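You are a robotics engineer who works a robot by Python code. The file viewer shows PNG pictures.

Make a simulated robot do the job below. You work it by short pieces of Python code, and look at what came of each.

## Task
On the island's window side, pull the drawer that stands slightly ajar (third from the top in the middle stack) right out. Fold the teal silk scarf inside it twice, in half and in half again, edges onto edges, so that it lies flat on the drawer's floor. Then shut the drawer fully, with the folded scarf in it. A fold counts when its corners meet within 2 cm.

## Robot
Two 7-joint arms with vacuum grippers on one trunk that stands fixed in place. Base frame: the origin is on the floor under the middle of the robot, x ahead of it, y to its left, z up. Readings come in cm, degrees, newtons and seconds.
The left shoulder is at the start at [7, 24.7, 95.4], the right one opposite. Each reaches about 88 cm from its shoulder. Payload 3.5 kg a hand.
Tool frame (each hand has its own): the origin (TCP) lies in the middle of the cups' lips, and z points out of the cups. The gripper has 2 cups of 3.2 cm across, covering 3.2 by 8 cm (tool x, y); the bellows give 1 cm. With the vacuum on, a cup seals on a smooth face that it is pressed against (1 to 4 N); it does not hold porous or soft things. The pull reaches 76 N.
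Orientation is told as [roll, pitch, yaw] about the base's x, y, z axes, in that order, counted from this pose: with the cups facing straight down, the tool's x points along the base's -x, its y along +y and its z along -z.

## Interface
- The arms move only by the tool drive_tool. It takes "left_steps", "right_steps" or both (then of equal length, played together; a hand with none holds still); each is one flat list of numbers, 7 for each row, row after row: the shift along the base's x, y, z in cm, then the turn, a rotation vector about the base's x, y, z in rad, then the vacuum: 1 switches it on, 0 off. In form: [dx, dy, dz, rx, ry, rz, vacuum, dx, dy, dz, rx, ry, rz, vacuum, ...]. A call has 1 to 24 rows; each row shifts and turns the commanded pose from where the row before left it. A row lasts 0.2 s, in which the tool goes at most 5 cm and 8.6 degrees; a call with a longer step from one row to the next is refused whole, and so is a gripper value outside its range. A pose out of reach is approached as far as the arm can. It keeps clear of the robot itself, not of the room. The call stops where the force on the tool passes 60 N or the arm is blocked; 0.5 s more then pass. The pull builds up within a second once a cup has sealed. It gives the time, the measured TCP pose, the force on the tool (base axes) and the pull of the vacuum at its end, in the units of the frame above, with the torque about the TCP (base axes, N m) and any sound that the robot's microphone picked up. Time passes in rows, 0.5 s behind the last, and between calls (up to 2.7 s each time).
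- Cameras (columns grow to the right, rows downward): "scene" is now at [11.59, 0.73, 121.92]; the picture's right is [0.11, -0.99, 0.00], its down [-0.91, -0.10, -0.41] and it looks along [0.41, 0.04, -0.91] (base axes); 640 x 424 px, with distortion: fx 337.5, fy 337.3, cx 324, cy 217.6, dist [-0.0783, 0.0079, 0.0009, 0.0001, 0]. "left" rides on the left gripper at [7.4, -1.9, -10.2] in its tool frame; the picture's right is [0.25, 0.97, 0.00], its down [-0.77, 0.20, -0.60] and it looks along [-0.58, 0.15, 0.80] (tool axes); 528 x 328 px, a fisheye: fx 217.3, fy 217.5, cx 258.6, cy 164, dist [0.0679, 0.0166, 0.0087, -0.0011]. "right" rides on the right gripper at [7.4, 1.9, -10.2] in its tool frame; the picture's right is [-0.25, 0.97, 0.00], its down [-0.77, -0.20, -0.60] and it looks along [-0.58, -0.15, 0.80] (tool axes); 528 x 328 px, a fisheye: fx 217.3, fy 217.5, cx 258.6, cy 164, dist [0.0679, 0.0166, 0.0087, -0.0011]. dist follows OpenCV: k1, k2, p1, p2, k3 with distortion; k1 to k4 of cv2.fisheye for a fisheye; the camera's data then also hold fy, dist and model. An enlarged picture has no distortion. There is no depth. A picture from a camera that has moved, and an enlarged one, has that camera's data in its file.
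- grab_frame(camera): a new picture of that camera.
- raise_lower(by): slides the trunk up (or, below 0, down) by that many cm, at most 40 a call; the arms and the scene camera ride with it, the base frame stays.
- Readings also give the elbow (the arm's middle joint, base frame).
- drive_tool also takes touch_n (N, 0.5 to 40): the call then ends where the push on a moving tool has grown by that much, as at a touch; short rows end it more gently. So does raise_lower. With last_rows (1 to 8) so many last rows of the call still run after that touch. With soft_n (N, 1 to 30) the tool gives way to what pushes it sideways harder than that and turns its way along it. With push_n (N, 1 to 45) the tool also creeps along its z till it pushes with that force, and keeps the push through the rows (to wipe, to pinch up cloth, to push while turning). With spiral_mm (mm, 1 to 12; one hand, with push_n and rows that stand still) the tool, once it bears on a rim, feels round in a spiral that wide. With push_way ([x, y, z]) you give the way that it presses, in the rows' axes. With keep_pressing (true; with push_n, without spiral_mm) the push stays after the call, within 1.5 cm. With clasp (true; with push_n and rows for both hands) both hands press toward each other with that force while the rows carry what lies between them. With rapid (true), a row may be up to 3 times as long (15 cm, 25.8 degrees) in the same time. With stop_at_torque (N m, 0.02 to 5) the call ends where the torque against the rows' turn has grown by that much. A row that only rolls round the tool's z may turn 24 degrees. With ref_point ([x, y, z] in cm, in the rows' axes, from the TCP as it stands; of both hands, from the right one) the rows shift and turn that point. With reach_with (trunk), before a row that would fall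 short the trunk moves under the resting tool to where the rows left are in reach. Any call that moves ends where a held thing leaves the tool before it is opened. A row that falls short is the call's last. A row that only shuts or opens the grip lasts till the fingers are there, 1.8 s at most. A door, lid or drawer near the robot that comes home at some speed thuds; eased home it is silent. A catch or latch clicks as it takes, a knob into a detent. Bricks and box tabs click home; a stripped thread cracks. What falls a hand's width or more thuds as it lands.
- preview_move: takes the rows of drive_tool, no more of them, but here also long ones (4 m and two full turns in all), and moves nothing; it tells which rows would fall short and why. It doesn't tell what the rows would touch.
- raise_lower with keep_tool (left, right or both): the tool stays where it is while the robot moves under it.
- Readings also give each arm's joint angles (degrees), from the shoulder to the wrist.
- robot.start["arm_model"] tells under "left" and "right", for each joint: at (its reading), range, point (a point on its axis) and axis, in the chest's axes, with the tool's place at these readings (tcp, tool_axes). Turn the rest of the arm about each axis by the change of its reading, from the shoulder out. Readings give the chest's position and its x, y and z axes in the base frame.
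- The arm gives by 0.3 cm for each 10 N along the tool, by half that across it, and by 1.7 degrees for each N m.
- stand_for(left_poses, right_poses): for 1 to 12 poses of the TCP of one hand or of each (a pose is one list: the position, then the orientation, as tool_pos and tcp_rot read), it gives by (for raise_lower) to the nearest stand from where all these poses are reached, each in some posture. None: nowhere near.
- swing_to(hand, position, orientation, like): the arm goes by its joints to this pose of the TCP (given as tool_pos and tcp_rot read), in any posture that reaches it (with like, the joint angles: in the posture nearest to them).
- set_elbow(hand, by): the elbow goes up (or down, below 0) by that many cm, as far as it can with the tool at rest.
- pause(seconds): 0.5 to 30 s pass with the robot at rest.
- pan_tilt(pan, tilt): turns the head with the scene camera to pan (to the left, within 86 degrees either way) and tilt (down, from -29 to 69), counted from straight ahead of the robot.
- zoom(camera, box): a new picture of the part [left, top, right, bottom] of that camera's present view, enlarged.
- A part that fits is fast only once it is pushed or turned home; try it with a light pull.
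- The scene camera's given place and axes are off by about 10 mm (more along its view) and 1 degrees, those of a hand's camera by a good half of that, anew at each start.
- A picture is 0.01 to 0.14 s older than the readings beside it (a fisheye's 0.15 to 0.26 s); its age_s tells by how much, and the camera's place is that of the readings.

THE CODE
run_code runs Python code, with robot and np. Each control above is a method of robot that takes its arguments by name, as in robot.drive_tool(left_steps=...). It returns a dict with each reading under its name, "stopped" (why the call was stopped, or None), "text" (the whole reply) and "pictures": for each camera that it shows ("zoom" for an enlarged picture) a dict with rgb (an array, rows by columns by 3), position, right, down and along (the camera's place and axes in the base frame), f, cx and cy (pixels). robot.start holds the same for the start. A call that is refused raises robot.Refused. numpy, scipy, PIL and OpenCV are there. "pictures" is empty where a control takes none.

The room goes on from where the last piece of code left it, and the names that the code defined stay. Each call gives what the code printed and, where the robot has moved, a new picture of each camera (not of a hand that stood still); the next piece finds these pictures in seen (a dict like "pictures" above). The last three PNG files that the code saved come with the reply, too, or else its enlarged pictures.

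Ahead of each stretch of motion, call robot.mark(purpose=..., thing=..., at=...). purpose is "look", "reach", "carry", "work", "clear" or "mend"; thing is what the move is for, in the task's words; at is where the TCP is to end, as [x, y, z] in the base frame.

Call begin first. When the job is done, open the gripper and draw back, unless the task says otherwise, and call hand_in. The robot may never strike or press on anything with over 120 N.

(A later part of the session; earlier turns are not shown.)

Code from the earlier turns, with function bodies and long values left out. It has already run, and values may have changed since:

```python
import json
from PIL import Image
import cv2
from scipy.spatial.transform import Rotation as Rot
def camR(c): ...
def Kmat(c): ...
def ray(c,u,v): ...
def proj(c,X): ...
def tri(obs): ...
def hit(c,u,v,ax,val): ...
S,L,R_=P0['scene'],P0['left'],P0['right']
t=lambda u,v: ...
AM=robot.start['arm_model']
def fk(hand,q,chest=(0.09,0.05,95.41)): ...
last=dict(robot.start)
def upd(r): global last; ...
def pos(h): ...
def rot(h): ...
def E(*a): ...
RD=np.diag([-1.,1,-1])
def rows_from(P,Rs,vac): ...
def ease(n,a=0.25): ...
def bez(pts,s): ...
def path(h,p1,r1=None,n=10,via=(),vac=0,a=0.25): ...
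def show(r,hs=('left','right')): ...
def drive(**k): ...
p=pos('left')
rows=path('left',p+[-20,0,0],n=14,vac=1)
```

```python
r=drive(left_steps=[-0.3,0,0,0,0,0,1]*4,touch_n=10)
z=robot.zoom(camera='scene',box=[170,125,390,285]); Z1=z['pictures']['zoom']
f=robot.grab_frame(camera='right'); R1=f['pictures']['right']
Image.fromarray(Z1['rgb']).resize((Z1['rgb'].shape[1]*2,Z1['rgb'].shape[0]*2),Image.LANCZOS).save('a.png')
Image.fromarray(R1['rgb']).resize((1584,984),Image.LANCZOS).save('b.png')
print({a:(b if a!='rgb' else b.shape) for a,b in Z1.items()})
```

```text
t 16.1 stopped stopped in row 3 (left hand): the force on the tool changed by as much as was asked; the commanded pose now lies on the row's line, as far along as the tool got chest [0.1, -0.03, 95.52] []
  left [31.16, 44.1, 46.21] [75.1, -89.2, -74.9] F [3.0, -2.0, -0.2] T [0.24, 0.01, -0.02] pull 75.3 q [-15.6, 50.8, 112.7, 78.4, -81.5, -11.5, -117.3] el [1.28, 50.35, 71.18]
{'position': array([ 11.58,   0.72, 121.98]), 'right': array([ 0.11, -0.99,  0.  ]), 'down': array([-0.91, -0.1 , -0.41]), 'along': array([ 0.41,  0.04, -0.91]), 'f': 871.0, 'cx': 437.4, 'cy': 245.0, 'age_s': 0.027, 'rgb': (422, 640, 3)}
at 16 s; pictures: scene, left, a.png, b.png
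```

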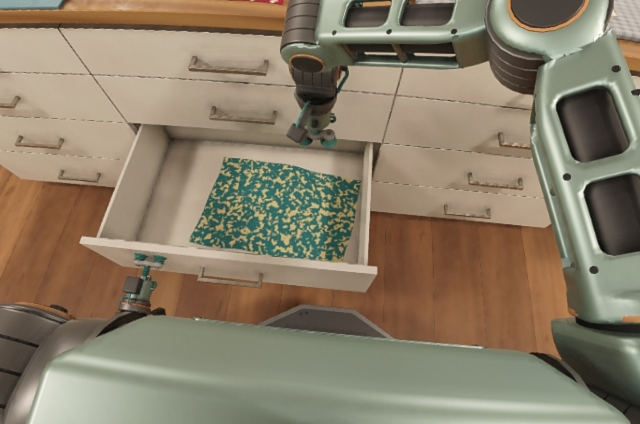

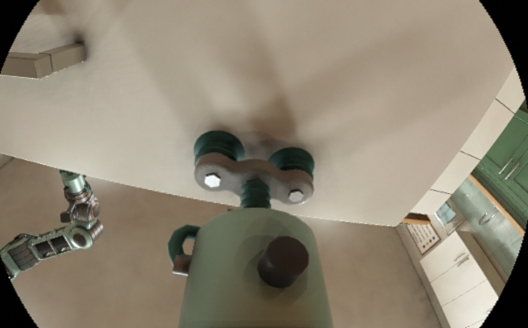

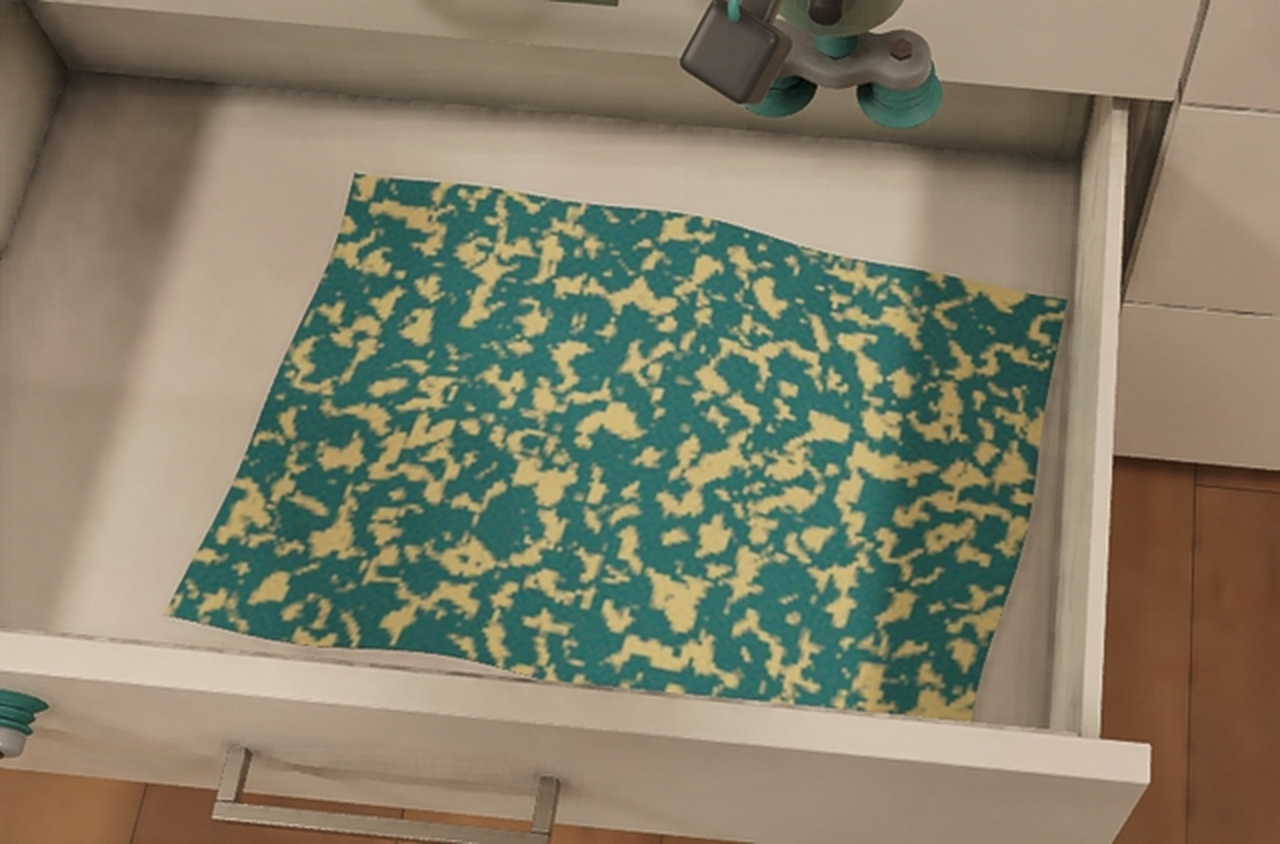

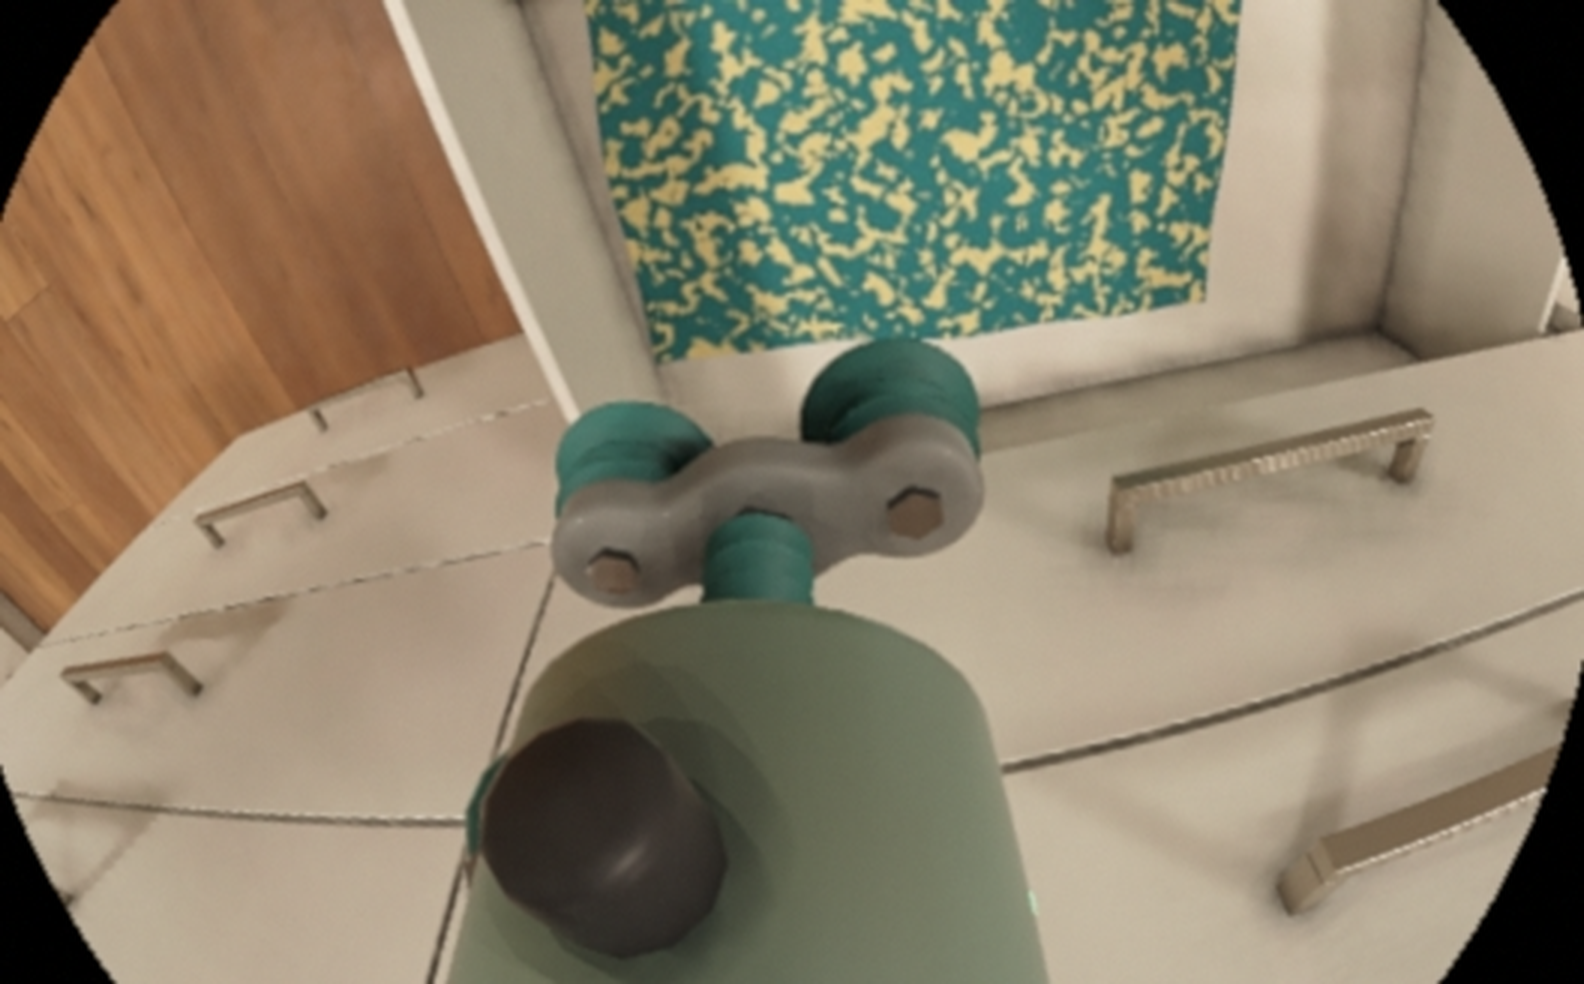

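```python
t2=lambda u,v:((u+.5)/2-.5,(v+.5)/2-.5)
print('far-left',tri([(Z1,*t2(355,173)),(R1,*t(1206,301))]))
print('far-right',tri([(Z1,*t2(1066,298)),(R1,*t(656,363))]))
print('floor back-left',tri([(Z1,*t2(68,70)),(R1,*t(1380,328))]))
for nm,(u,v) in dict(FL=(355,173),FR=(1066,298),NL=(165,615),NRvis=(973,720),bl=(68,70),br=(1080,160),fr=(1050,727)).items():
    print(nm,hit(Z1,*t2(u,v),2,34.5))
def circ(p,r_,cy,z=0,rad=1.6,n=40):
    a=np.linspace(0,2*np.pi,n); q=np.stack([rad*np.cos(a),cy+rad*np.sin(a),z+0*a],1); return p+q@(r_.as_matrix()@RD).T
def overlay(c,curves,sc=2,fn='a.png'):
    im=cv2.resize(c['rgb'],None,fx=sc,fy=sc,interpolation=cv2.INTER_CUBIC).copy()
    for cu in curves:
        p=(proj(c,cu)+.5)*sc-.5
        if len(p)==1: cv2.circle(im,tuple(np.round(p[0]).astype(int)),4,(255,0,0),1,cv2.LINE_AA)
        else: cv2.polylines(im,[np.round(p*16).astype(np.int32)],False,(255,0,0),1,cv2.LINE_AA,4)
    Image.fromarray(im).save(fn)
ZR=robot.zoom(camera='scene',box=[270,90,376,160])['pictures']['zoom']
ZL=robot.zoom(camera='scene',box=[100,235,206,305])['pictures']['zoom']
overlay(ZR,[circ(pos('right'),rot('right'),s) for s in (2.4,-2.4)],2,'a.png')
overlay(ZL,[circ(pos('left'),rot('left'),s) for s in (2.4,-2.4)],2,'b.png')
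overlay(R1,[circ(pos('right'),rot('right'),s) for s in (2.4,-2.4)],3,'c.png')
```

```text
far-left (array([70.43, 39.72, 30.36]), array([0.59, 0.59]))
far-right (array([60.44, -4.32, 41.12]), array([0.11, 0.11]))
floor back-left (array([75.67, 59.57, 31.39]), array([0.38, 0.38]))
FL [68.36 38.34 34.5 ]
FR [64.32 -4.67 34.5 ]
NL [39.58 41.91 34.5 ]
NRvis [38.46 -1.47 34.5 ]
bl [73.92 57.75 34.5 ]
br [74.02 -4.9  34.5 ]
fr [38.52 -5.48 34.5 ]
at 16 s; pictures: a.png, b.png, c.png
```

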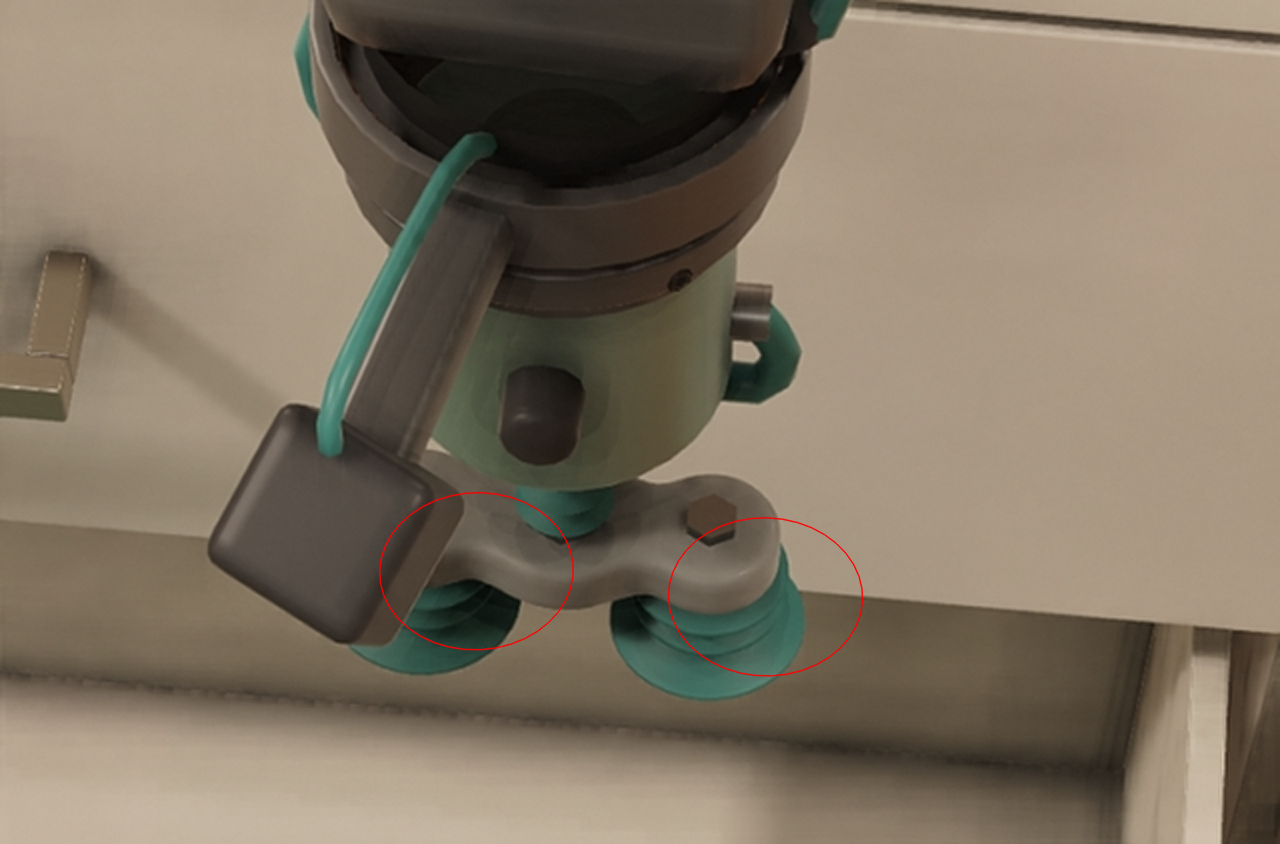

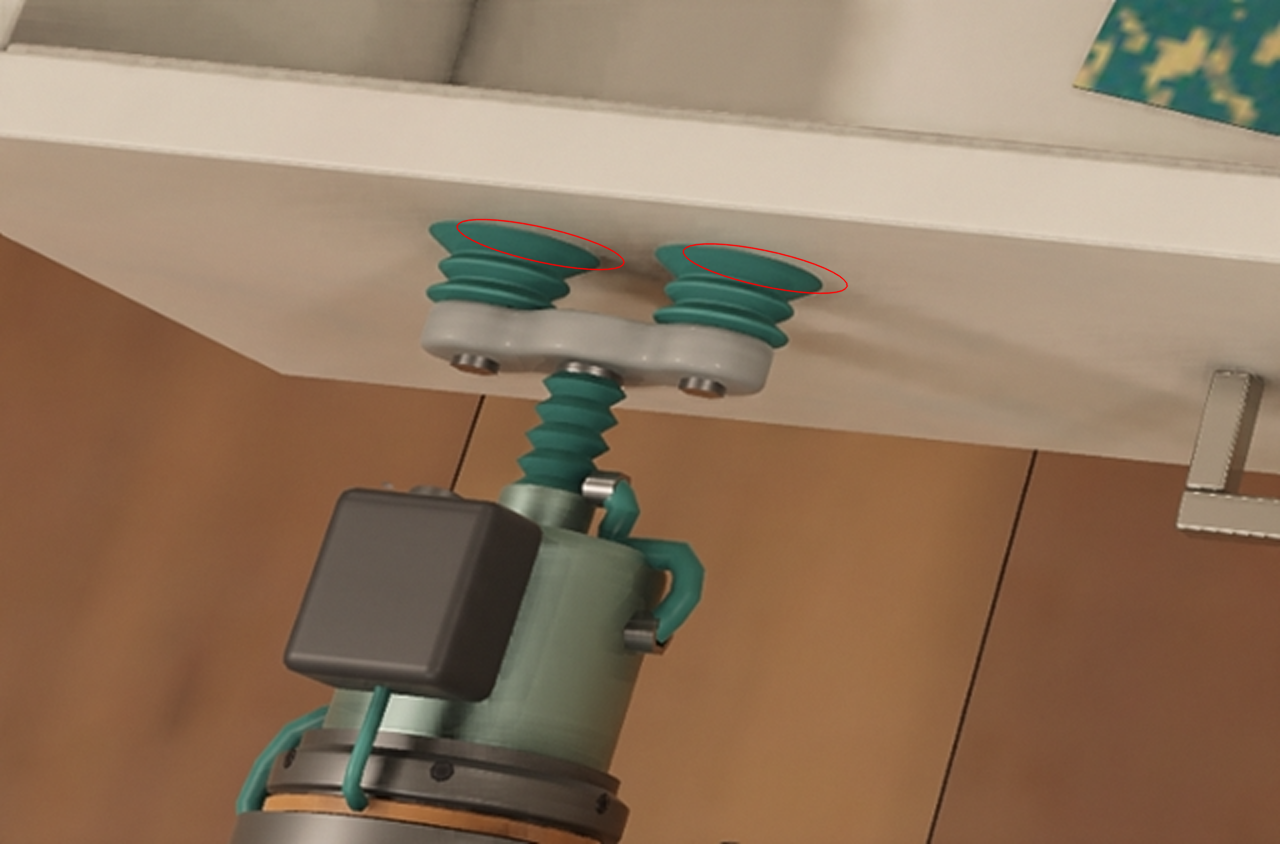

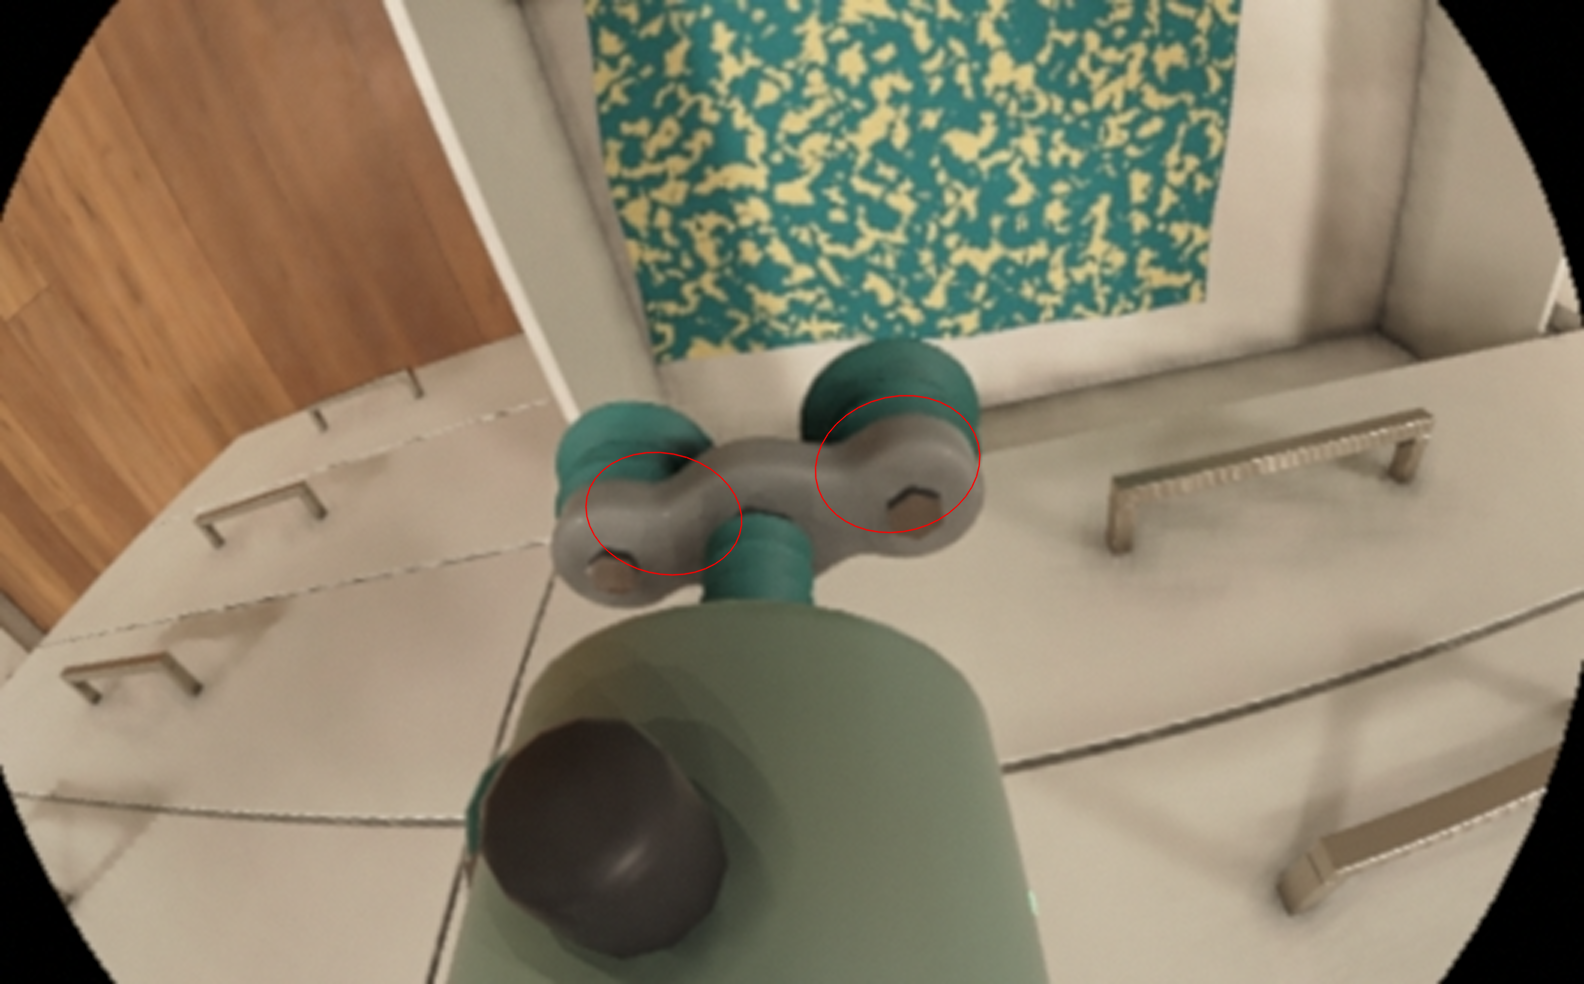

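```python
import os
print(os.listdir('.'))
print(Image.open('018_zoom.png').info)
zz=robot.zoom(camera='right',box=[170,90,350,210])['pictures']['zoom']; ZRr=zz
print({a:(b if a!='rgb' else b.shape) for a,b in zz.items()}, R1['along'],R1['right'])
ZLl=robot.zoom(camera='left',box=[170,100,350,220])['pictures']['zoom']
L1=robot.grab_frame(camera='left')['pictures']['left']
overlay(ZRr,[circ(pos('right'),rot('right'),s) for s in (2.4,-2.4)],2,'a.png')
overlay(ZLl,[circ(pos('left'),rot('left'),s) for s in (2.4,-2.4)],2,'b.png')
poseR1=(pos('right'),rot('right')); poseL1=(pos('left'),rot('left'))
```

```text
['now.json', '.link', 'left0.png', '.new', 'a.png', '.mark', 'c.png', '.shown', 'right0.png', 'scene0.png', 'printed.txt', 'pics', 'b.png']
Traceback (most recent call last):
  File "code12", line 4, in <module>
    print(Image.open('018_zoom.png').info)
          ~~~~~~~~~~^^^^^^^^^^^^^^^^
FileNotFoundError: [Errno 2] No such file or directory: '018_zoom.png'
at 16 s; pictures: none, as the robot has not moved
```

```python
print(sorted(os.listdir('pics')))
print(Image.open('pics/018_zoom.png').info)
zz=robot.zoom(camera='right',box=[170,90,350,210])['pictures']['zoom']; ZRr=zz
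print({a:(b if a!='rgb' else b.shape) for a,b in zz.items()}, R1['along'],R1['right'])
ZLl=robot.zoom(camera='left',box=[170,100,350,220])['pictures']['zoom']
L1=robot.grab_frame(camera='left')['pictures']['left']
overlay(ZRr,[circ(pos('right'),rot('right'),s) for s in (2.4,-2.4)],2,'a.png')
overlay(ZLl,[circ(pos('left'),rot('left'),s) for s in (2.4,-2.4)],2,'b.png')
poseR1=(pos('right'),rot('right')); poseL1=(pos('left'),rot('left'))
```

```text
['000_left.json', '000_left.png', '000_right.json', '000_right.png', '000_scene.json', '000_scene.png', '001_left.json', '001_left.png', '001_right.json', '001_right.png', '001_scene.json', '001_scene.png', '002_zoom.json', '002_zoom.png', '006_left.json', '006_left.png', '006_right.json', '006_right.png', '006_scene.json', '006_scene.png', '017_zoom.json', '017_zoom.png', '018_zoom.json', '018_zoom.png', '019_left.json', '019_left.png', '019_right.json', '019_right.png', '019_scene.json', '019_scene.png', '022_left.json', '022_left.png', '022_right.json', '022_right.png', '022_scene.json', '022_scene.png', '024_left.json', '024_left.png', '024_right.json', '024_right.png', '024_scene.json', '024_scene.png', '026_left.json', '026_left.png', '026_right.json', '026_right.png', '026_scene.json', '026_scene.png', '028_zoom.json', '028_zoom.png', '029_left.json', '029_left.png', '029_right.json', '029_right.png', '029_scene.json', '029_scene.png', '031_left.json', '031_left.png', '031_right.json', '031_right.png', '031_scene.json', '031_scene.png', '033_zoom.json', '033_zoom.png', '034_right.json', '034_right.png', '035_left.json', '035_left.png', '035_right.json', '035_right.png', '035_scene.json', '035_scene.png', '036_zoom.json', '036_zoom.png', '037_zoom.json', '037_zoom.png']
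{}
{'position': array([45.01,  7.65, 78.85]), 'right': array([0.25, 0.97, 0.  ]), 'down': array([ 0.77, -0.2 ,  0.6 ]), 'along': array([ 0.58, -0.15, -0.8 ]), 'f': 589.4, 'cx': 259.3, 'cy': 306.2, 'age_s': 0.219, 'rgb': (528, 528, 3)} [ 0.58 -0.15 -0.8 ] [0.25 0.97 0.  ]
at 16 s; pictures: a.png, b.png
```

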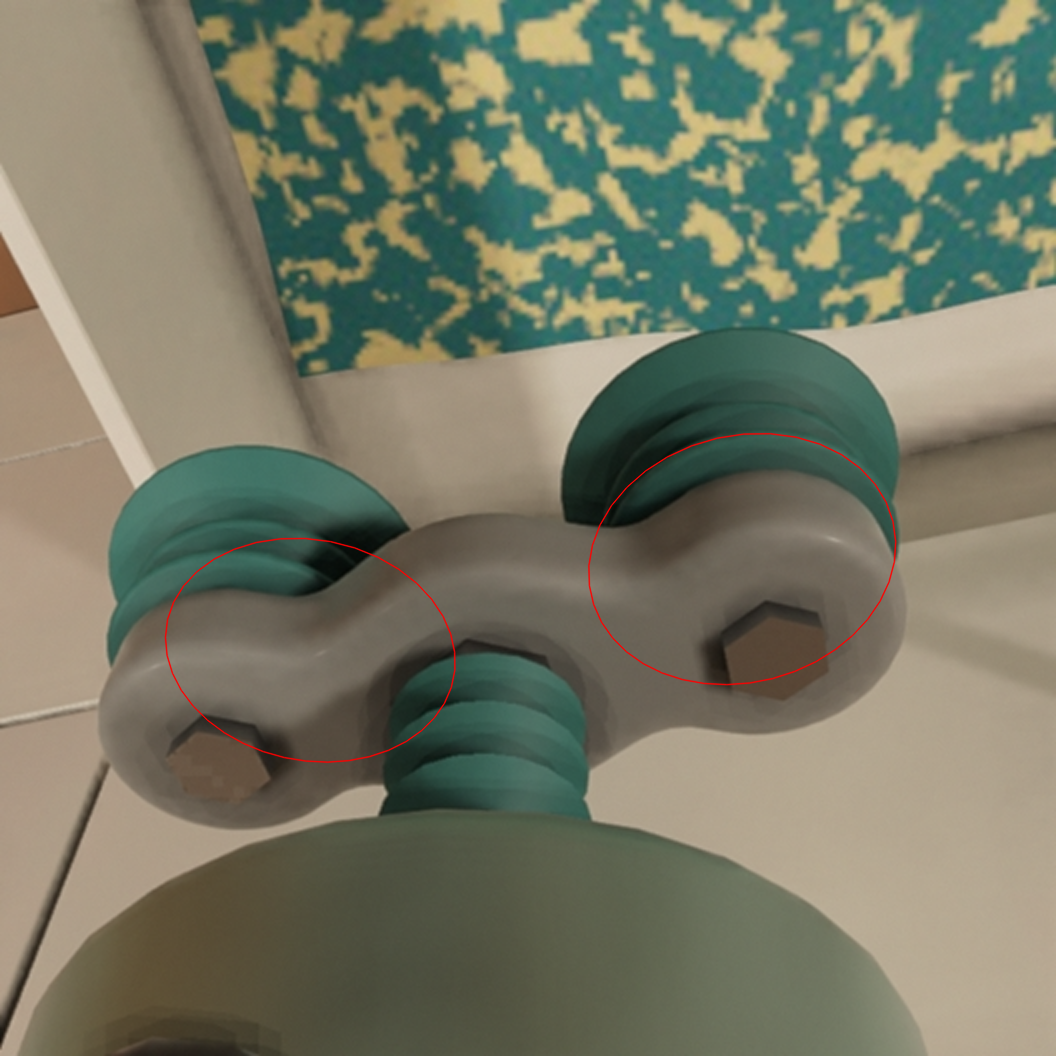

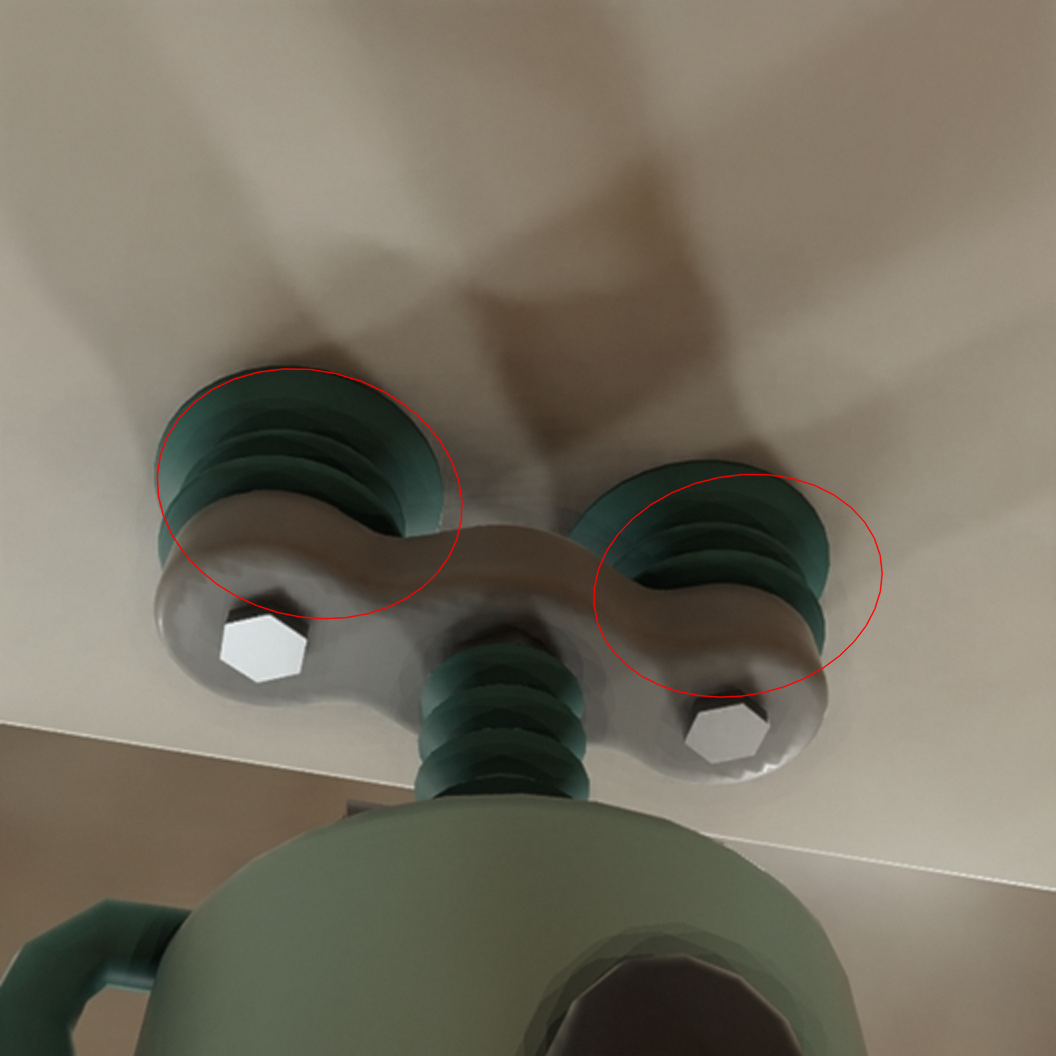

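```python
from scipy.optimize import least_squares
def load(n):
    d=json.load(open(f'pics/{n}.json')); c={k:(np.array(v) if isinstance(v,list) else v) for k,v in d.items()}
    c['rgb']=np.array(Image.open(f'pics/{n}.png').convert('RGB')); return c
Z18=load('018_zoom'); print({k:v for k,v in Z18.items() if k!='rgb'})
DEL={'scene':np.zeros(6),'left':np.zeros(6),'right':np.zeros(6)}
def cor(c,name,d=None):
    d=DEL[name] if d is None else d
    R=camR(c); U,_,Vt=np.linalg.svd(R); R=U@Vt
    R2=R@Rot.from_rotvec(np.radians(d[3:])).as_matrix(); o=dict(c)
    o['position']=np.array(c['position'])+R@d[:3]; o['right'],o['down'],o['along']=R2.T; return o
def ortho(c,z,x0=28,x1=78,y0=-10,y1=62,s=12):
    xs=x1-(np.arange(int((x1-x0)*s))+.5)/s; ys=y1-(np.arange(int((y1-y0)*s))+.5)/s
    X,Y=np.meshgrid(xs,ys,indexing='ij'); P=np.stack([X.ravel(),Y.ravel(),np.full(X.size,z)],1)
    p=proj(c,P).reshape(*X.shape,2).astype(np.float32)
    return cv2.remap(c['rgb'],p[...,0],p[...,1],cv2.INTER_CUBIC),p
def match(c1,c2,z=34.5):
    a,pa=ortho(c1,z); b,pb=ortho(c2,z); sift=cv2.SIFT_create()
    ga=a[...,0]; gb=b[...,0]
    ka,da=sift.detectAndCompute(ga,None); kb,db=sift.detectAndCompute(gb,None)
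    ms=[m for m,n in cv2.BFMatcher().knnMatch(da,db,k=2) if m.distance<0.7*n.distance]
    A=np.float32([ka[m.queryIdx].pt for m in ms]); B=np.float32([kb[m.trainIdx].pt for m in ms])
    H,inl=cv2.findHomography(A,B,cv2.RANSAC,5); inl=inl.ravel()>0; A,B=A[inl],B[inl]
    g=lambda p,Q:cv2.remap(p,Q[:,0:1],Q[:,1:2],cv2.INTER_LINEAR)[:,0]
    return g(pa,A),g(pb,B)
mA,mB=match(Z1,R1); print(len(mA))
PTS=[ # (obs, constraint)
 ([('scene',S,*t(841,497)),('right',R_,*t(994,303)),('left',L,*t(291,520))],(0,62.6,0.3)),
 ([('scene',S,*t(686,484)),('right',R_,*t(1212,266)),('left',L,*t(484,567))],(0,62.6,0.3)),
 ([('scene',S,*t(842,526)),('right',R_,*t(986,254)),('left',L,*t(281,483))],None),
 ([('scene',S,*t(677,512)),('right',R_,*t(1218,214)),('left',L,*t(491,527))],None),
 ([('scene',S,*t(825,334)),('right',R_,*t(1120,548)),('left',L,*t(160,772))],None),
 ([('scene',S,*t(642,320)),('right',R_,*t(1405,480)),('left',L,*t(393,843))],None),
 ([('scene',S,*t(862,570)),('right',R_,*t(932,260)),('left',L,*t(411,415))],None),
 ([('scene',S,*t(735,558)),('right',R_,*t(1086,230)),('left',L,*t(557,442))],None),
 ([('scene',S,*t(1090,630)),('right',R_,*t(664,294)),('left',L,*t(246,330))],None),
 ([('scene',S,*t(1001,821)),('right',R_,*t(692,58)),('left',L,*t(345,125))],(2,0,0.2)),
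 ([('scene',S,*t(861,808)),('right',R_,*t(851,17)),('left',L,*t(490,145))],(2,0,0.2)),
]
LIPS=[('right',ZRr,poseR1,-2.4,[t2(*p) for p in [(109,560),(135,490),(245,446),(340,472),(405,527)]]),
 ('right',ZRr,poseR1,2.4,[t2(*p) for p in [(562,495),(600,400),(748,328),(860,378),(898,460)]]),
 ('left',ZLl,poseL1,-2.4,[t2(*p) for p in [(155,470),(195,397),(282,366),(395,405),(443,500)]]),
 ('left',ZLl,poseL1,2.4,[t2(*p) for p in [(575,535),(630,484),(716,461),(795,488),(829,555)]]),
 ('scene',ZR,poseR1,-2.4,[t2(*p) for p in [(610,617),(640,675),(712,700),(780,675),(805,622)]]),
 ('scene',ZR,poseR1,2.4,[t2(*p) for p in [(355,650),(418,674),(490,652),(520,603)]]),
 ('scene',Z18,(np.array([37.2,46.12,61.05]),E(0,0,0)),-2.4,[(440,313),(470,326),(505,312),(524,277),(512,254)]),
 ('scene',Z18,(np.array([37.2,46.12,61.05]),E(0,0,0)),2.4,[(311,298),(342,314),(375,305)]),
]
KNOWN=[('scene',ZL,poseL1[0]+poseL1[1].as_matrix()@RD@[0,2.4,0],t2(514.5,246)),('scene',ZL,poseL1[0]+poseL1[1].as_matrix()@RD@[0,-2.4,0],t2(739,269))]
PAIRS=[('scene',Z1,'right',R1,mA[::max(1,len(mA)//40)],mB[::max(1,len(mA)//40)])]
FLOORZ=[]
def resid(x,verbose=False):
    D={'scene':x[0:6],'left':x[6:12],'right':x[12:18]}; zf=x[18]; r=[]
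    r+=list(x[0:6]/[0.8,0.8,1.2,0.8,0.8,0.8])+list(x[6:12]/[.5,.5,.7,.5,.5,.5])+list(x[12:18]/[.5,.5,.7,.5,.5,.5])
    for z in FLOORZ: r.append((zf-z)/0.1)
    for obs,con in PTS:
        ob=[(cor(c,n,D[n]),u,v) for n,c,u,v in obs]; X,_=tri(ob)
        e=np.concatenate([(proj(c,X)[0]-[u,v])/0.8 for c,u,v in ob]); r+=list(e)
        if con: r.append((X[con[0]]-con[1])/con[2])
        if verbose: print(X,e)
    for n,c,(p,ro),cy,uv in LIPS:
        cu=proj(cor(c,n,D[n]),circ(p,ro,cy,n=400)); cen=cu.mean(0); e=[]
        for q in uv:
            d=np.linalg.norm(cu-q,axis=1); i=min(d.argmin(),398); tn=cu[i+1]-cu[i-1 if i else 0]; nn=np.array([tn[1],-tn[0]])/np.linalg.norm(tn)
            e.append(nn@(np.array(q)-cu[i])/2.0)
        r+=e
        if verbose: print(n,np.array(e))
    for n,c,X,uv in KNOWN:
        e=(proj(cor(c,n,D[n]),X)[0]-uv)/2.0; r+=list(e)
        if verbose: print('known',e)
    for n1,c1,n2,c2,a,b in PAIRS:
        k1,k2=cor(c1,n1,D[n1]),cor(c2,n2,D[n2])
        e=np.array([(hit(k1,*p,2,zf)-hit(k2,*q,2,zf))[:2] for p,q in zip(a,b)])/0.2; r+=list(e.ravel())
        if verbose: print('pair rms',np.sqrt((e**2).mean())*0.2)
    return np.array(r)
x0=np.zeros(19); x0[18]=34.5
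sol=least_squares(resid,x0,loss='soft_l1',diff_step=None,x_scale=1.0); xs=sol.x
resid(xs,True); print(xs[:18].reshape(3,6),xs[18])
DEL.update(scene=xs[0:6],left=xs[6:12],right=xs[12:18])
```

```text
{'position': array([ 11.59,   0.73, 121.92]), 'right': array([ 0.11, -0.99,  0.  ]), 'down': array([-0.91, -0.1 , -0.41]), 'along': array([ 0.41,  0.04, -0.91]), 'f': 1814.4, 'cx': 1561.3, 'cy': 341.4, 'age_s': 0.025}
447
[62.67 17.44 41.28] [0.55 0.68 0.95 0.44 0.01 0.29]
[62.68 32.55 41.42] [ 0.44  0.17  0.76  0.37  0.08 -0.31]
[59.59 17.12 41.01] [-0.44  0.85 -0.25  1.06 -0.23  0.36]
[59.49 32.96 40.97] [-0.1   1.18  0.13  1.03 -0.17  0.73]
[66.46 17.44 59.73] [0.32 0.61 0.54 0.73 0.21 0.22]
[66.37 32.55 59.93] [ 0.24  0.54 -0.12  0.21  0.3   0.72]
[66.08 17.58 20.89] [ 0.95 -0.29  1.05 -0.48  0.09 -0.21]
[66.1  32.6  20.61] [0.63 0.28 0.67 0.02 0.13 0.14]
[66.4  -9.8  10.25] [ 0.58 -0.59  0.42 -0.76  0.01 -0.08]
[43.71 -0.92  0.21] [-0.02 -0.18 -0.09 -0.02  0.07 -0.15]
[43.72 16.76 -0.15] [-0.34 -0.41 -0.33  0.3   0.04 -0.63]
right [-0.04  0.29  0.34 -0.27  0.5 ]
right [ 0.7  -0.58  0.27 -0.92  0.98]
left [ 0.63 -0.3   0.07  0.14  0.57]
left [ 0.03 -0.39  0.31  0.08 -0.44]
scene [0.83 0.07 0.14 0.2  0.23]
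scene [-0.    0.1   0.12  0.24]
scene [ 0.44  0.18 -0.22  0.41  0.82]
scene [1.62 0.28 0.32]
known [-0.36  0.46]
known [-0.43  0.36]
pair rms 0.0516297717624378
[[-0.09 -0.88 -1.31 -0.63  0.82  0.21]
 [ 0.14  0.23 -1.01  0.18  0.62  0.34]
 [ 0.14  0.84  0.89  0.21  0.69 -0.07]] 33.34173859147378
at 16 s; pictures: none, as the robot has not moved
```

```python
ZF=33.3
def topview(c,name,fn='a.png',z=None,x0=28,x1=78,y0=-10,y1=62,s=18,marks=(),grid=5):
    im,_=ortho(cor(c,name),ZF if z is None else z,x0,x1,y0,y1,s); im=im.copy(); ov=im.copy()
    for x in range(int(np.ceil(x0/grid)*grid),int(x1)+1,grid):
        v=int((x1-x)*s); cv2.line(ov,(0,v),(im.shape[1],v),(255,255,255),1); 
    for y in range(int(np.ceil(y0/grid)*grid),int(y1)+1,grid):
        u=int((y1-y)*s); cv2.line(ov,(u,0),(u,im.shape[0]),(255,255,255),1)
    im=cv2.addWeighted(im,0.75,ov,0.25,0)
    for x in range(int(np.ceil(x0/grid)*grid),int(x1)+1,grid): cv2.putText(im,str(x),(2,int((x1-x)*s)-2),0,0.5,(255,0,0),1,cv2.LINE_AA)
    for y in range(int(np.ceil(y0/grid)*grid),int(y1)+1,grid): cv2.putText(im,str(y),(int((y1-y)*s)+2,14),0,0.5,(255,0,0),1,cv2.LINE_AA)
    for m in marks: cv2.circle(im,(int((y1-m[1])*s),int((x1-m[0])*s)),int(m[2]*s) if len(m)>2 else 4,(255,0,0),1,cv2.LINE_AA)
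    Image.fromarray(im).save(fn); return im
topview(Z1,'scene')
c=cor(Z1,'scene')
for nm,(u,v) in dict(FL=(355,173),FR=(1066,298),NL=(165,615),NRvis=(973,720),bl=(68,70),br=(1080,160),fr=(1050,727)).items():
    print(nm,hit(c,*t2(u,v),2,ZF))
print('front top outer',hit(c,*t2(1150,782),0,31.2),'inner',hit(c,*t2(1148,744),2,hit(c,*t2(1150,782),0,31.2)[2]))
print('side top',tri([(c,*t2(1112,200)),(cor(ZRr,'right'),*t2(0,208))]))
for zz_ in (47,48,49,50): print(zz_,hit(c,*t2(1082,733),2,zz_),hit(c,*t2(1100,735),2,zz_),hit(c,*t2(1112,100),2,zz_),hit(cor(ZRr,'right'),*t2(0,165),2,zz_),hit(cor(ZRr,'right'),*t2(152,468),2,zz_))
```

```text
FL [69.21 37.55 33.3 ]
FR [65.03 -6.31 33.3 ]
NL [39.96 41.57 33.3 ]
NRvis [38.58 -2.79 33.3 ]
bl [74.84 57.1  33.3 ]
br [74.92 -6.63 33.3 ]
fr [38.62 -6.92 33.3 ]
front top outer [31.2  -9.66 51.73] inner [32.83 -9.52 51.73]
side top (array([51.78, -3.93, 60.36]), array([2.65, 2.65]))
47 [34.42 -7.2  47.  ] [34.41 -8.02 47.  ] [69.34 -7.   47.  ] [51.79 -7.54 47.  ] [61.1  -7.56 47.  ]
48 [34.13 -7.1  48.  ] [34.12 -7.9  48.  ] [68.58 -6.9  48.  ] [51.61 -7.07 48.  ] [60.63 -7.09 48.  ]
49 [33.83 -6.99 49.  ] [33.82 -7.79 49.  ] [67.83 -6.8  49.  ] [51.44 -6.59 49.  ] [60.16 -6.61 49.  ]
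50 [33.54 -6.89 50.  ] [33.53 -7.67 50.  ] [67.08 -6.69 50.  ] [51.26 -6.12 50.  ] [59.69 -6.14 50.  ]
at 16 s; pictures: a.png
```

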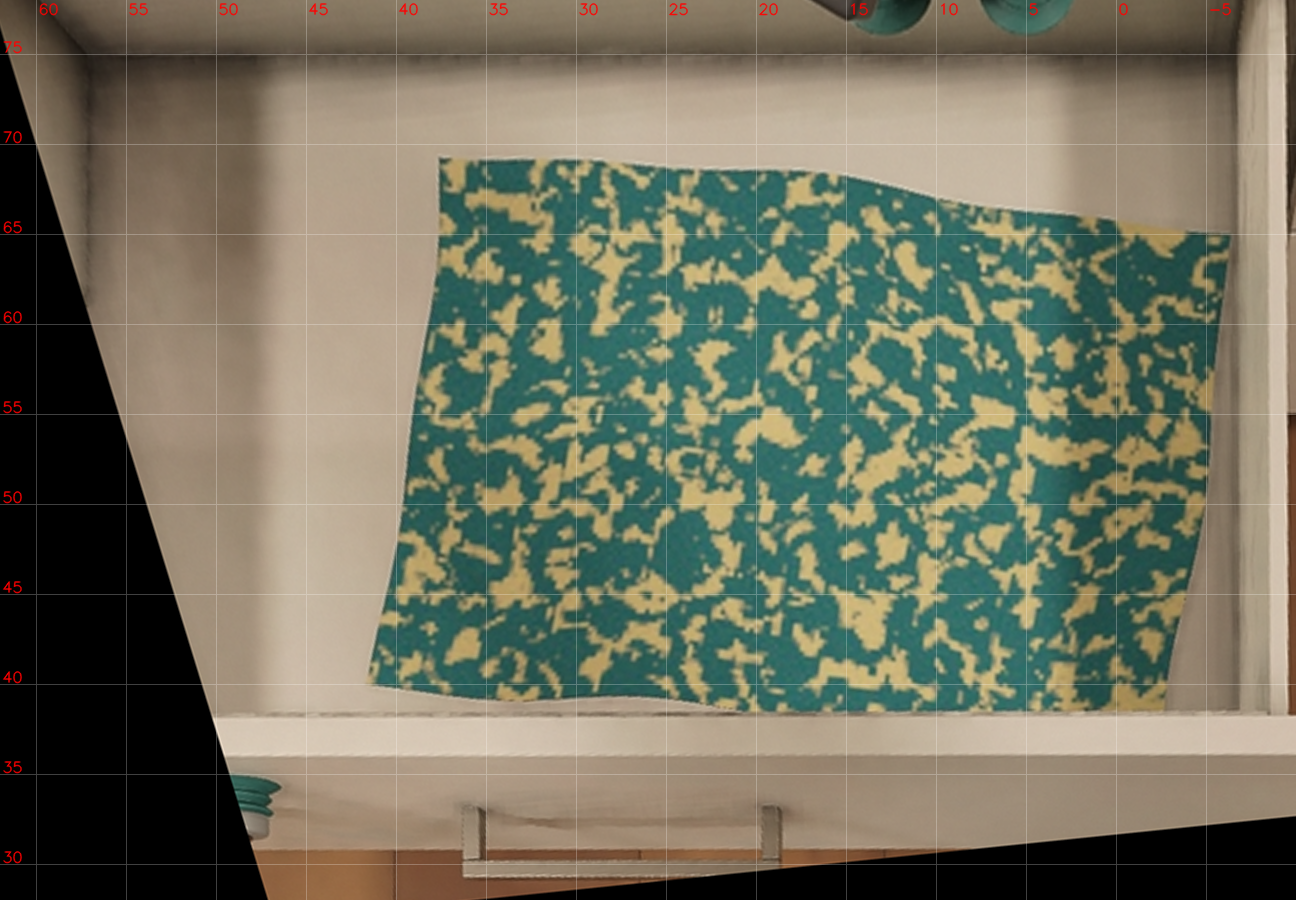

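```python
def ik(hand,p,r_,q0,chest,w=0.002):
    m=AM[hand]; lo,hi=np.array(m['range']).T; Rt=r_.as_matrix()@RD
    def f(q):
        _,tc,Rm=fk(hand,q,chest); return np.r_[tc-p,20*Rot.from_matrix(Rt@Rm.T).as_rotvec(),w*(q-q0)]
    s=least_squares(f,np.clip(q0,lo+.1,hi-.1),bounds=(lo,hi)); return s.x,np.linalg.norm(s.fun[:6])
BOX={'cab':([66.4,-80,52],[120,140,86]),'top':([63,-80,85],[120,140,91]),'h2':([63.3,17,59],[66.4,33,60.8]),'h1':([63.3,17,73],[66.4,33,75.5]),
 'front':([31.2,-9.7,32],[33.9,60,51.7]),'wallR':([33,-8,32],[75,-6.8,48.7]),'wallL':([33,57.1,32],[75,58.3,48.7]),'cabR':([66.4,-80,0],[120,-9,86]),'cabL':([66.4,59.5,0],[120,140,86]),'back':([74.9,-8,32],[76,58,49])}
def tool_sph(hand):
    s=-1 if hand=='left' else 1
    sp=[([0,2.4,-1.2],1.5),([0,-2.4,-1.2],1.5),([0,2.4,-2.4],1.4),([0,-2.4,-2.4],1.4),([0,0,-2.6],1.3),([0,0,-4.5],1.0),([0,0,-8.3],2.6),([0,0,-10.5],2.7),([0,0,-13],3.5),([0,0,-16],3.6),([0,0,-19],4.6),
        ([7.9,2.0*s,-11],2.4),([5,1.3*s,-12],1.5),([-4.8,0,-9.5],2.5),([0,-3,-8],1.0)]
    return np.array([a for a,b in sp],float),np.array([b for a,b in sp])
def boxd(P,lo,hi): return np.linalg.norm(np.maximum(np.maximum(np.array(lo)-P,P-np.array(hi)),0),axis=1)
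def tool_pts(hand,p,r_):
    C,rr=tool_sph(hand); return p+C@(r_.as_matrix()@RD).T,rr
def arm_pts(hand,q,chest):
    pts,tc,Rm=fk(hand,q,chest); P=[];rr=[]
    for a,b,r0,r1 in ((2,3,6,6),(3,4,5.5,4.5),(4,5,4.5,4.5)):
        for s in np.linspace(0,1,6): P.append(pts[a]*(1-s)+pts[b]*s); rr.append(r0*(1-s)+r1*s)
    return np.array(P),np.array(rr)
def clear(P,rr):
    d={k:(boxd(P,*b)-rr) for k,b in BOX.items()}; k=min(d,key=lambda k:d[k].min()); return round(float(d[k].min()),1),k,int(d[k].argmin())
def check(hand,rows,p=None,r_=None,q=None,every=1,pr=True):
    p=pos(hand) if p is None else p.copy(); r_=rot(hand) if r_ is None else r_; q=np.array(last[hand+'_joint angles']) if q is None else q; ch=np.array(last['chest position'])
    for i,row in enumerate(np.reshape(rows,(-1,7))):
        p=p+row[:3]; r_=Rot.from_rotvec(row[3:6])*r_; q,e=ik(hand,p,r_,q,ch)
        if pr and (i%every==0 or i==len(rows)//7-1): print(i+1,p,'err%.1f'%e,'tool',clear(*tool_pts(hand,p,r_)),'arm',clear(*arm_pts(hand,q,ch)),np.round(q))
    return p,r_,q
from scipy.interpolate import CubicSpline
from scipy.spatial.transform import RotationSpline
def spline(h,W,n=None,vac=0,a=0.2,vmax=3.6,wmax=7.8,start=None):
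    P=[pos(h) if start is None else start[0]]+[np.array(w[0],float) for w in W]; Rs=[rot(h) if start is None else start[1]]+[w[1] for w in W]
    d=[max(np.linalg.norm(P[i+1]-P[i])/vmax,np.degrees((Rs[i+1]*Rs[i].inv()).magnitude())/wmax,1e-3) for i in range(len(W))]
    T=np.r_[0,np.cumsum(d)]
    from scipy.interpolate import PchipInterpolator
    cs=PchipInterpolator(T,np.array(P)) if len(W)>1 else (lambda s:P[0]+(P[1]-P[0])*s/T[-1])
    rv=np.array([(r*Rs[0].inv()).as_rotvec() for r in Rs]); cr=PchipInterpolator(T,rv) if len(W)>1 else (lambda s:rv[1]*s/T[-1])
    m=n or max(2,int(np.ceil(T[-1])))
    while True:
        ss=ease(m,a)*T[-1]; rows=rows_from([cs(s) for s in ss],[Rot.from_rotvec(cr(s))*Rs[0] for s in ss],vac)
        A=np.reshape(rows,(-1,7))
        if n or (np.linalg.norm(A[:,:3],axis=1).max()<=min(4.9,vmax*1.25) and np.degrees(np.linalg.norm(A[:,3:6],axis=1)).max()<=8.5): return rows
        m+=1
W=[([28.2,44,48],E(0,-86,0)),([29,43.5,56],E(0,-55,-12)),([39,41.5,57.5],E(0,-20,-50)),([44.2,39.8,48],E(0,-3,-88)),([44.3,39.2,36.5],E(0,0,-97))]
rowsL=spline('left',W); print(len(rowsL)//7)
check('left',rowsL)
print(robot.preview_move(left_steps=rowsL[:24*7])['text'])
```

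```text
28
1 [30.84 44.09 46.36] err0.0 tool (0.0, 'front', 1) arm (14.9, 'front', 17) [ -16.   51.  113.   79.  -82.  -11. -118.]
2 [29.84 44.07 46.82] err0.0 tool (1.1, 'front', 1) arm (15.9, 'front', 17) [ -17.   53.  112.   82.  -82.  -11. -118.]
3 [28.47 44.02 47.58] err0.0 tool (2.4, 'front', 1) arm (17.2, 'front', 17) [ -19.   55.  111.   86.  -83.  -10. -120.]
4 [28.21 43.96 48.67] err0.0 tool (2.7, 'front', 0) arm (17.4, 'front', 17) [ -20.   59.  110.   92.  -82.   -7. -122.]
5 [28.26 43.89 50.3 ] err0.0 tool (2.6, 'front', 0) arm (17.2, 'front', 17) [ -21.   65.  109.  100.  -79.   -4. -125.]
6 [28.4  43.8  52.36] err0.0 tool (2.4, 'front', 0) arm (17.3, 'front', 17) [ -21.   73.  108.  110.  -74.    1. -127.]
7 [28.6  43.7  54.28] err0.0 tool (3.1, 'front', 0) arm (17.9, 'front', 17) [ -21.   82.  107.  118.  -67.    6. -127.]
8 [28.85 43.58 55.63] err0.0 tool (3.9, 'front', 0) arm (18.5, 'front', 17) [ -20.   89.  108.  123.  -59.    9. -125.]
9 [29.2  43.43 56.17] err0.0 tool (4.2, 'front', 0) arm (18.6, 'front', 17) [ -19.   95.  110.  126.  -51.   11. -121.]
10 [30.06 43.22 56.52] err0.0 tool (4.3, 'front', 0) arm (18.4, 'front', 17) [ -17.   99.  114.  127.  -39.   12. -117.]
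11 [31.38 42.96 56.82] err0.0 tool (4.5, 'front', 0) arm (18.0, 'front', 17) [ -16.  102.  121.  128.  -25.   13. -113.]
12 [33.   42.67 57.07] err0.0 tool (4.8, 'front', 1) arm (17.8, 'front', 17) [ -15.  104.  130.  127.  -10.   12. -109.]
13 [34.75 42.36 57.26] err0.0 tool (5.1, 'front', 1) arm (17.9, 'front', 17) [ -15.  102.  141.  125.    7.   10. -107.]
14 [36.47 42.04 57.4 ] err0.0 tool (5.3, 'front', 1) arm (18.3, 'front', 17) [  -6.   95.  147.  122.   28.    8. -108.]
15 [38.01 41.73 57.48] err0.0 tool (5.7, 'front', 1) arm (18.9, 'front', 17) [   6.   87.  147.  119.   47.    7. -113.]
16 [39.22 41.44 57.48] err0.0 tool (6.1, 'front', 1) arm (19.2, 'front', 17) [  14.   81.  147.  116.   58.    8. -117.]
17 [40.37 41.14 56.9 ] err0.0 tool (6.1, 'front', 1) arm (19.1, 'front', 17) [  20.   75.  145.  112.   67.    9. -124.]
18 [41.54 40.83 55.64] err0.0 tool (5.8, 'front', 1) arm (18.6, 'front', 17) [  26.   70.  143.  107.   74.   12. -131.]
19 [42.62 40.51 53.87] err0.0 tool (5.7, 'front', 1) arm (17.5, 'top', 11) [  30.   65.  139.  102.   79.   16. -139.]
20 [43.5  40.22 51.76] err0.0 tool (5.8, 'front', 1) arm (16.3, 'top', 11) [  33.   61.  136.   97.   81.   20. -146.]
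21 [44.06 39.95 49.51] err0.0 tool (6.3, 'front', 1) arm (15.0, 'front', 17) [  35.   57.  133.   93.   81.   23. -153.]
22 [44.22 39.73 47.22] err0.0 tool (6.4, 'front', 1) arm (13.3, 'front', 17) [  35.   55.  130.   89.   80.   26. -158.]
23 [44.26 39.54 44.49] err0.0 tool (6.5, 'front', 14) arm (11.3, 'front', 17) [  34.   53.  128.   85.   76.   28. -164.]
24 [44.28 39.41 41.82] err0.0 tool (6.5, 'front', 14) arm (9.4, 'front', 17) [  34.   51.  126.   81.   72.   29. -170.]
25 [44.29 39.31 39.56] err0.0 tool (6.5, 'front', 14) arm (8.1, 'front', 17) [  36.   50.  119.   78.   66.   27. -172.]
26 [44.3  39.25 37.87] err0.0 tool (6.4, 'front', 14) arm (7.2, 'front', 17) [  40.   50.  110.   76.   61.   24. -172.]
27 [44.3  39.21 36.84] err0.0 tool (6.4, 'front', 14) arm (6.7, 'front', 17) [  41.   49.  105.   75.   58.   22. -172.]
28 [44.3 39.2 36.5] err0.0 tool (6.4, 'front', 14) arm (6.6, 'front', 17) [  42.   49.  103.   74.   57.   21. -172.]
every row is in reach
at 16 s; pictures: scene
```

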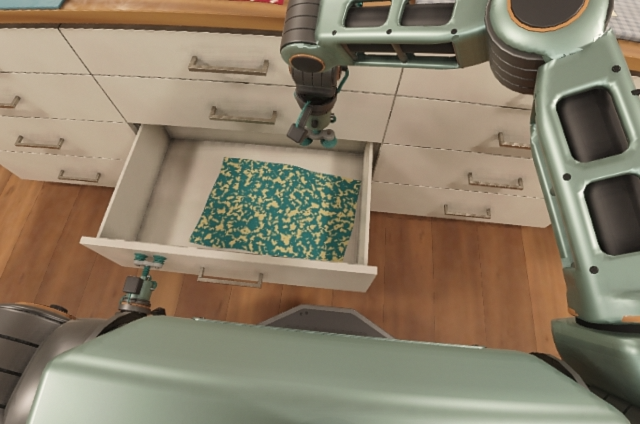

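```python
def poserows(h,W,vac=0):
    P=[pos(h)]+[np.array(w[0],float) for w in W]; Rs=[rot(h)]+[w[1] for w in W]; return rows_from(P,Rs,vac)
def RX(a): return Rot.from_euler('x',a,degrees=True)
def RY(a): return Rot.from_euler('y',a,degrees=True)
def RZ(a): return Rot.from_euler('z',a,degrees=True)
# tool z = Rx(a)*(0,0,-1) = (0,sin a,-cos a): left hand a<0 points toward -y
for tilt in (10,25,45):
  for yaw,half in ((0,4.0),(90,1.6)):
    rl=RX(-tilt)*RZ(-yaw); rr_=RX(tilt)*RZ(yaw); h=half*np.cos(np.radians(tilt)); yc=8
    gaps=[8,4,2,1,0.5,0,-0.5]
    WL=[([28,44,58],E(0,-50,0)),([42,30,58],RX(-tilt))]+[([42,yc+h+g/2,52],rl) for g in gaps]
    WR=[([50,0,66],E(0,0,0)),([42,-8,58],RX(tilt))]+[([42,yc-h-g/2,52],rr_) for g in gaps]
    print(tilt,yaw,robot.preview_move(left_steps=poserows('left',WL),right_steps=poserows('right',WR))['text'],'\n')
```

```text
10 0 every row is in reach 

10 90 every row is in reach 

25 0 every row is in reach 

25 90 every row is in reach 

45 0 every row is in reach 

45 90 every row is in reach
at 16 s; pictures: scene
```

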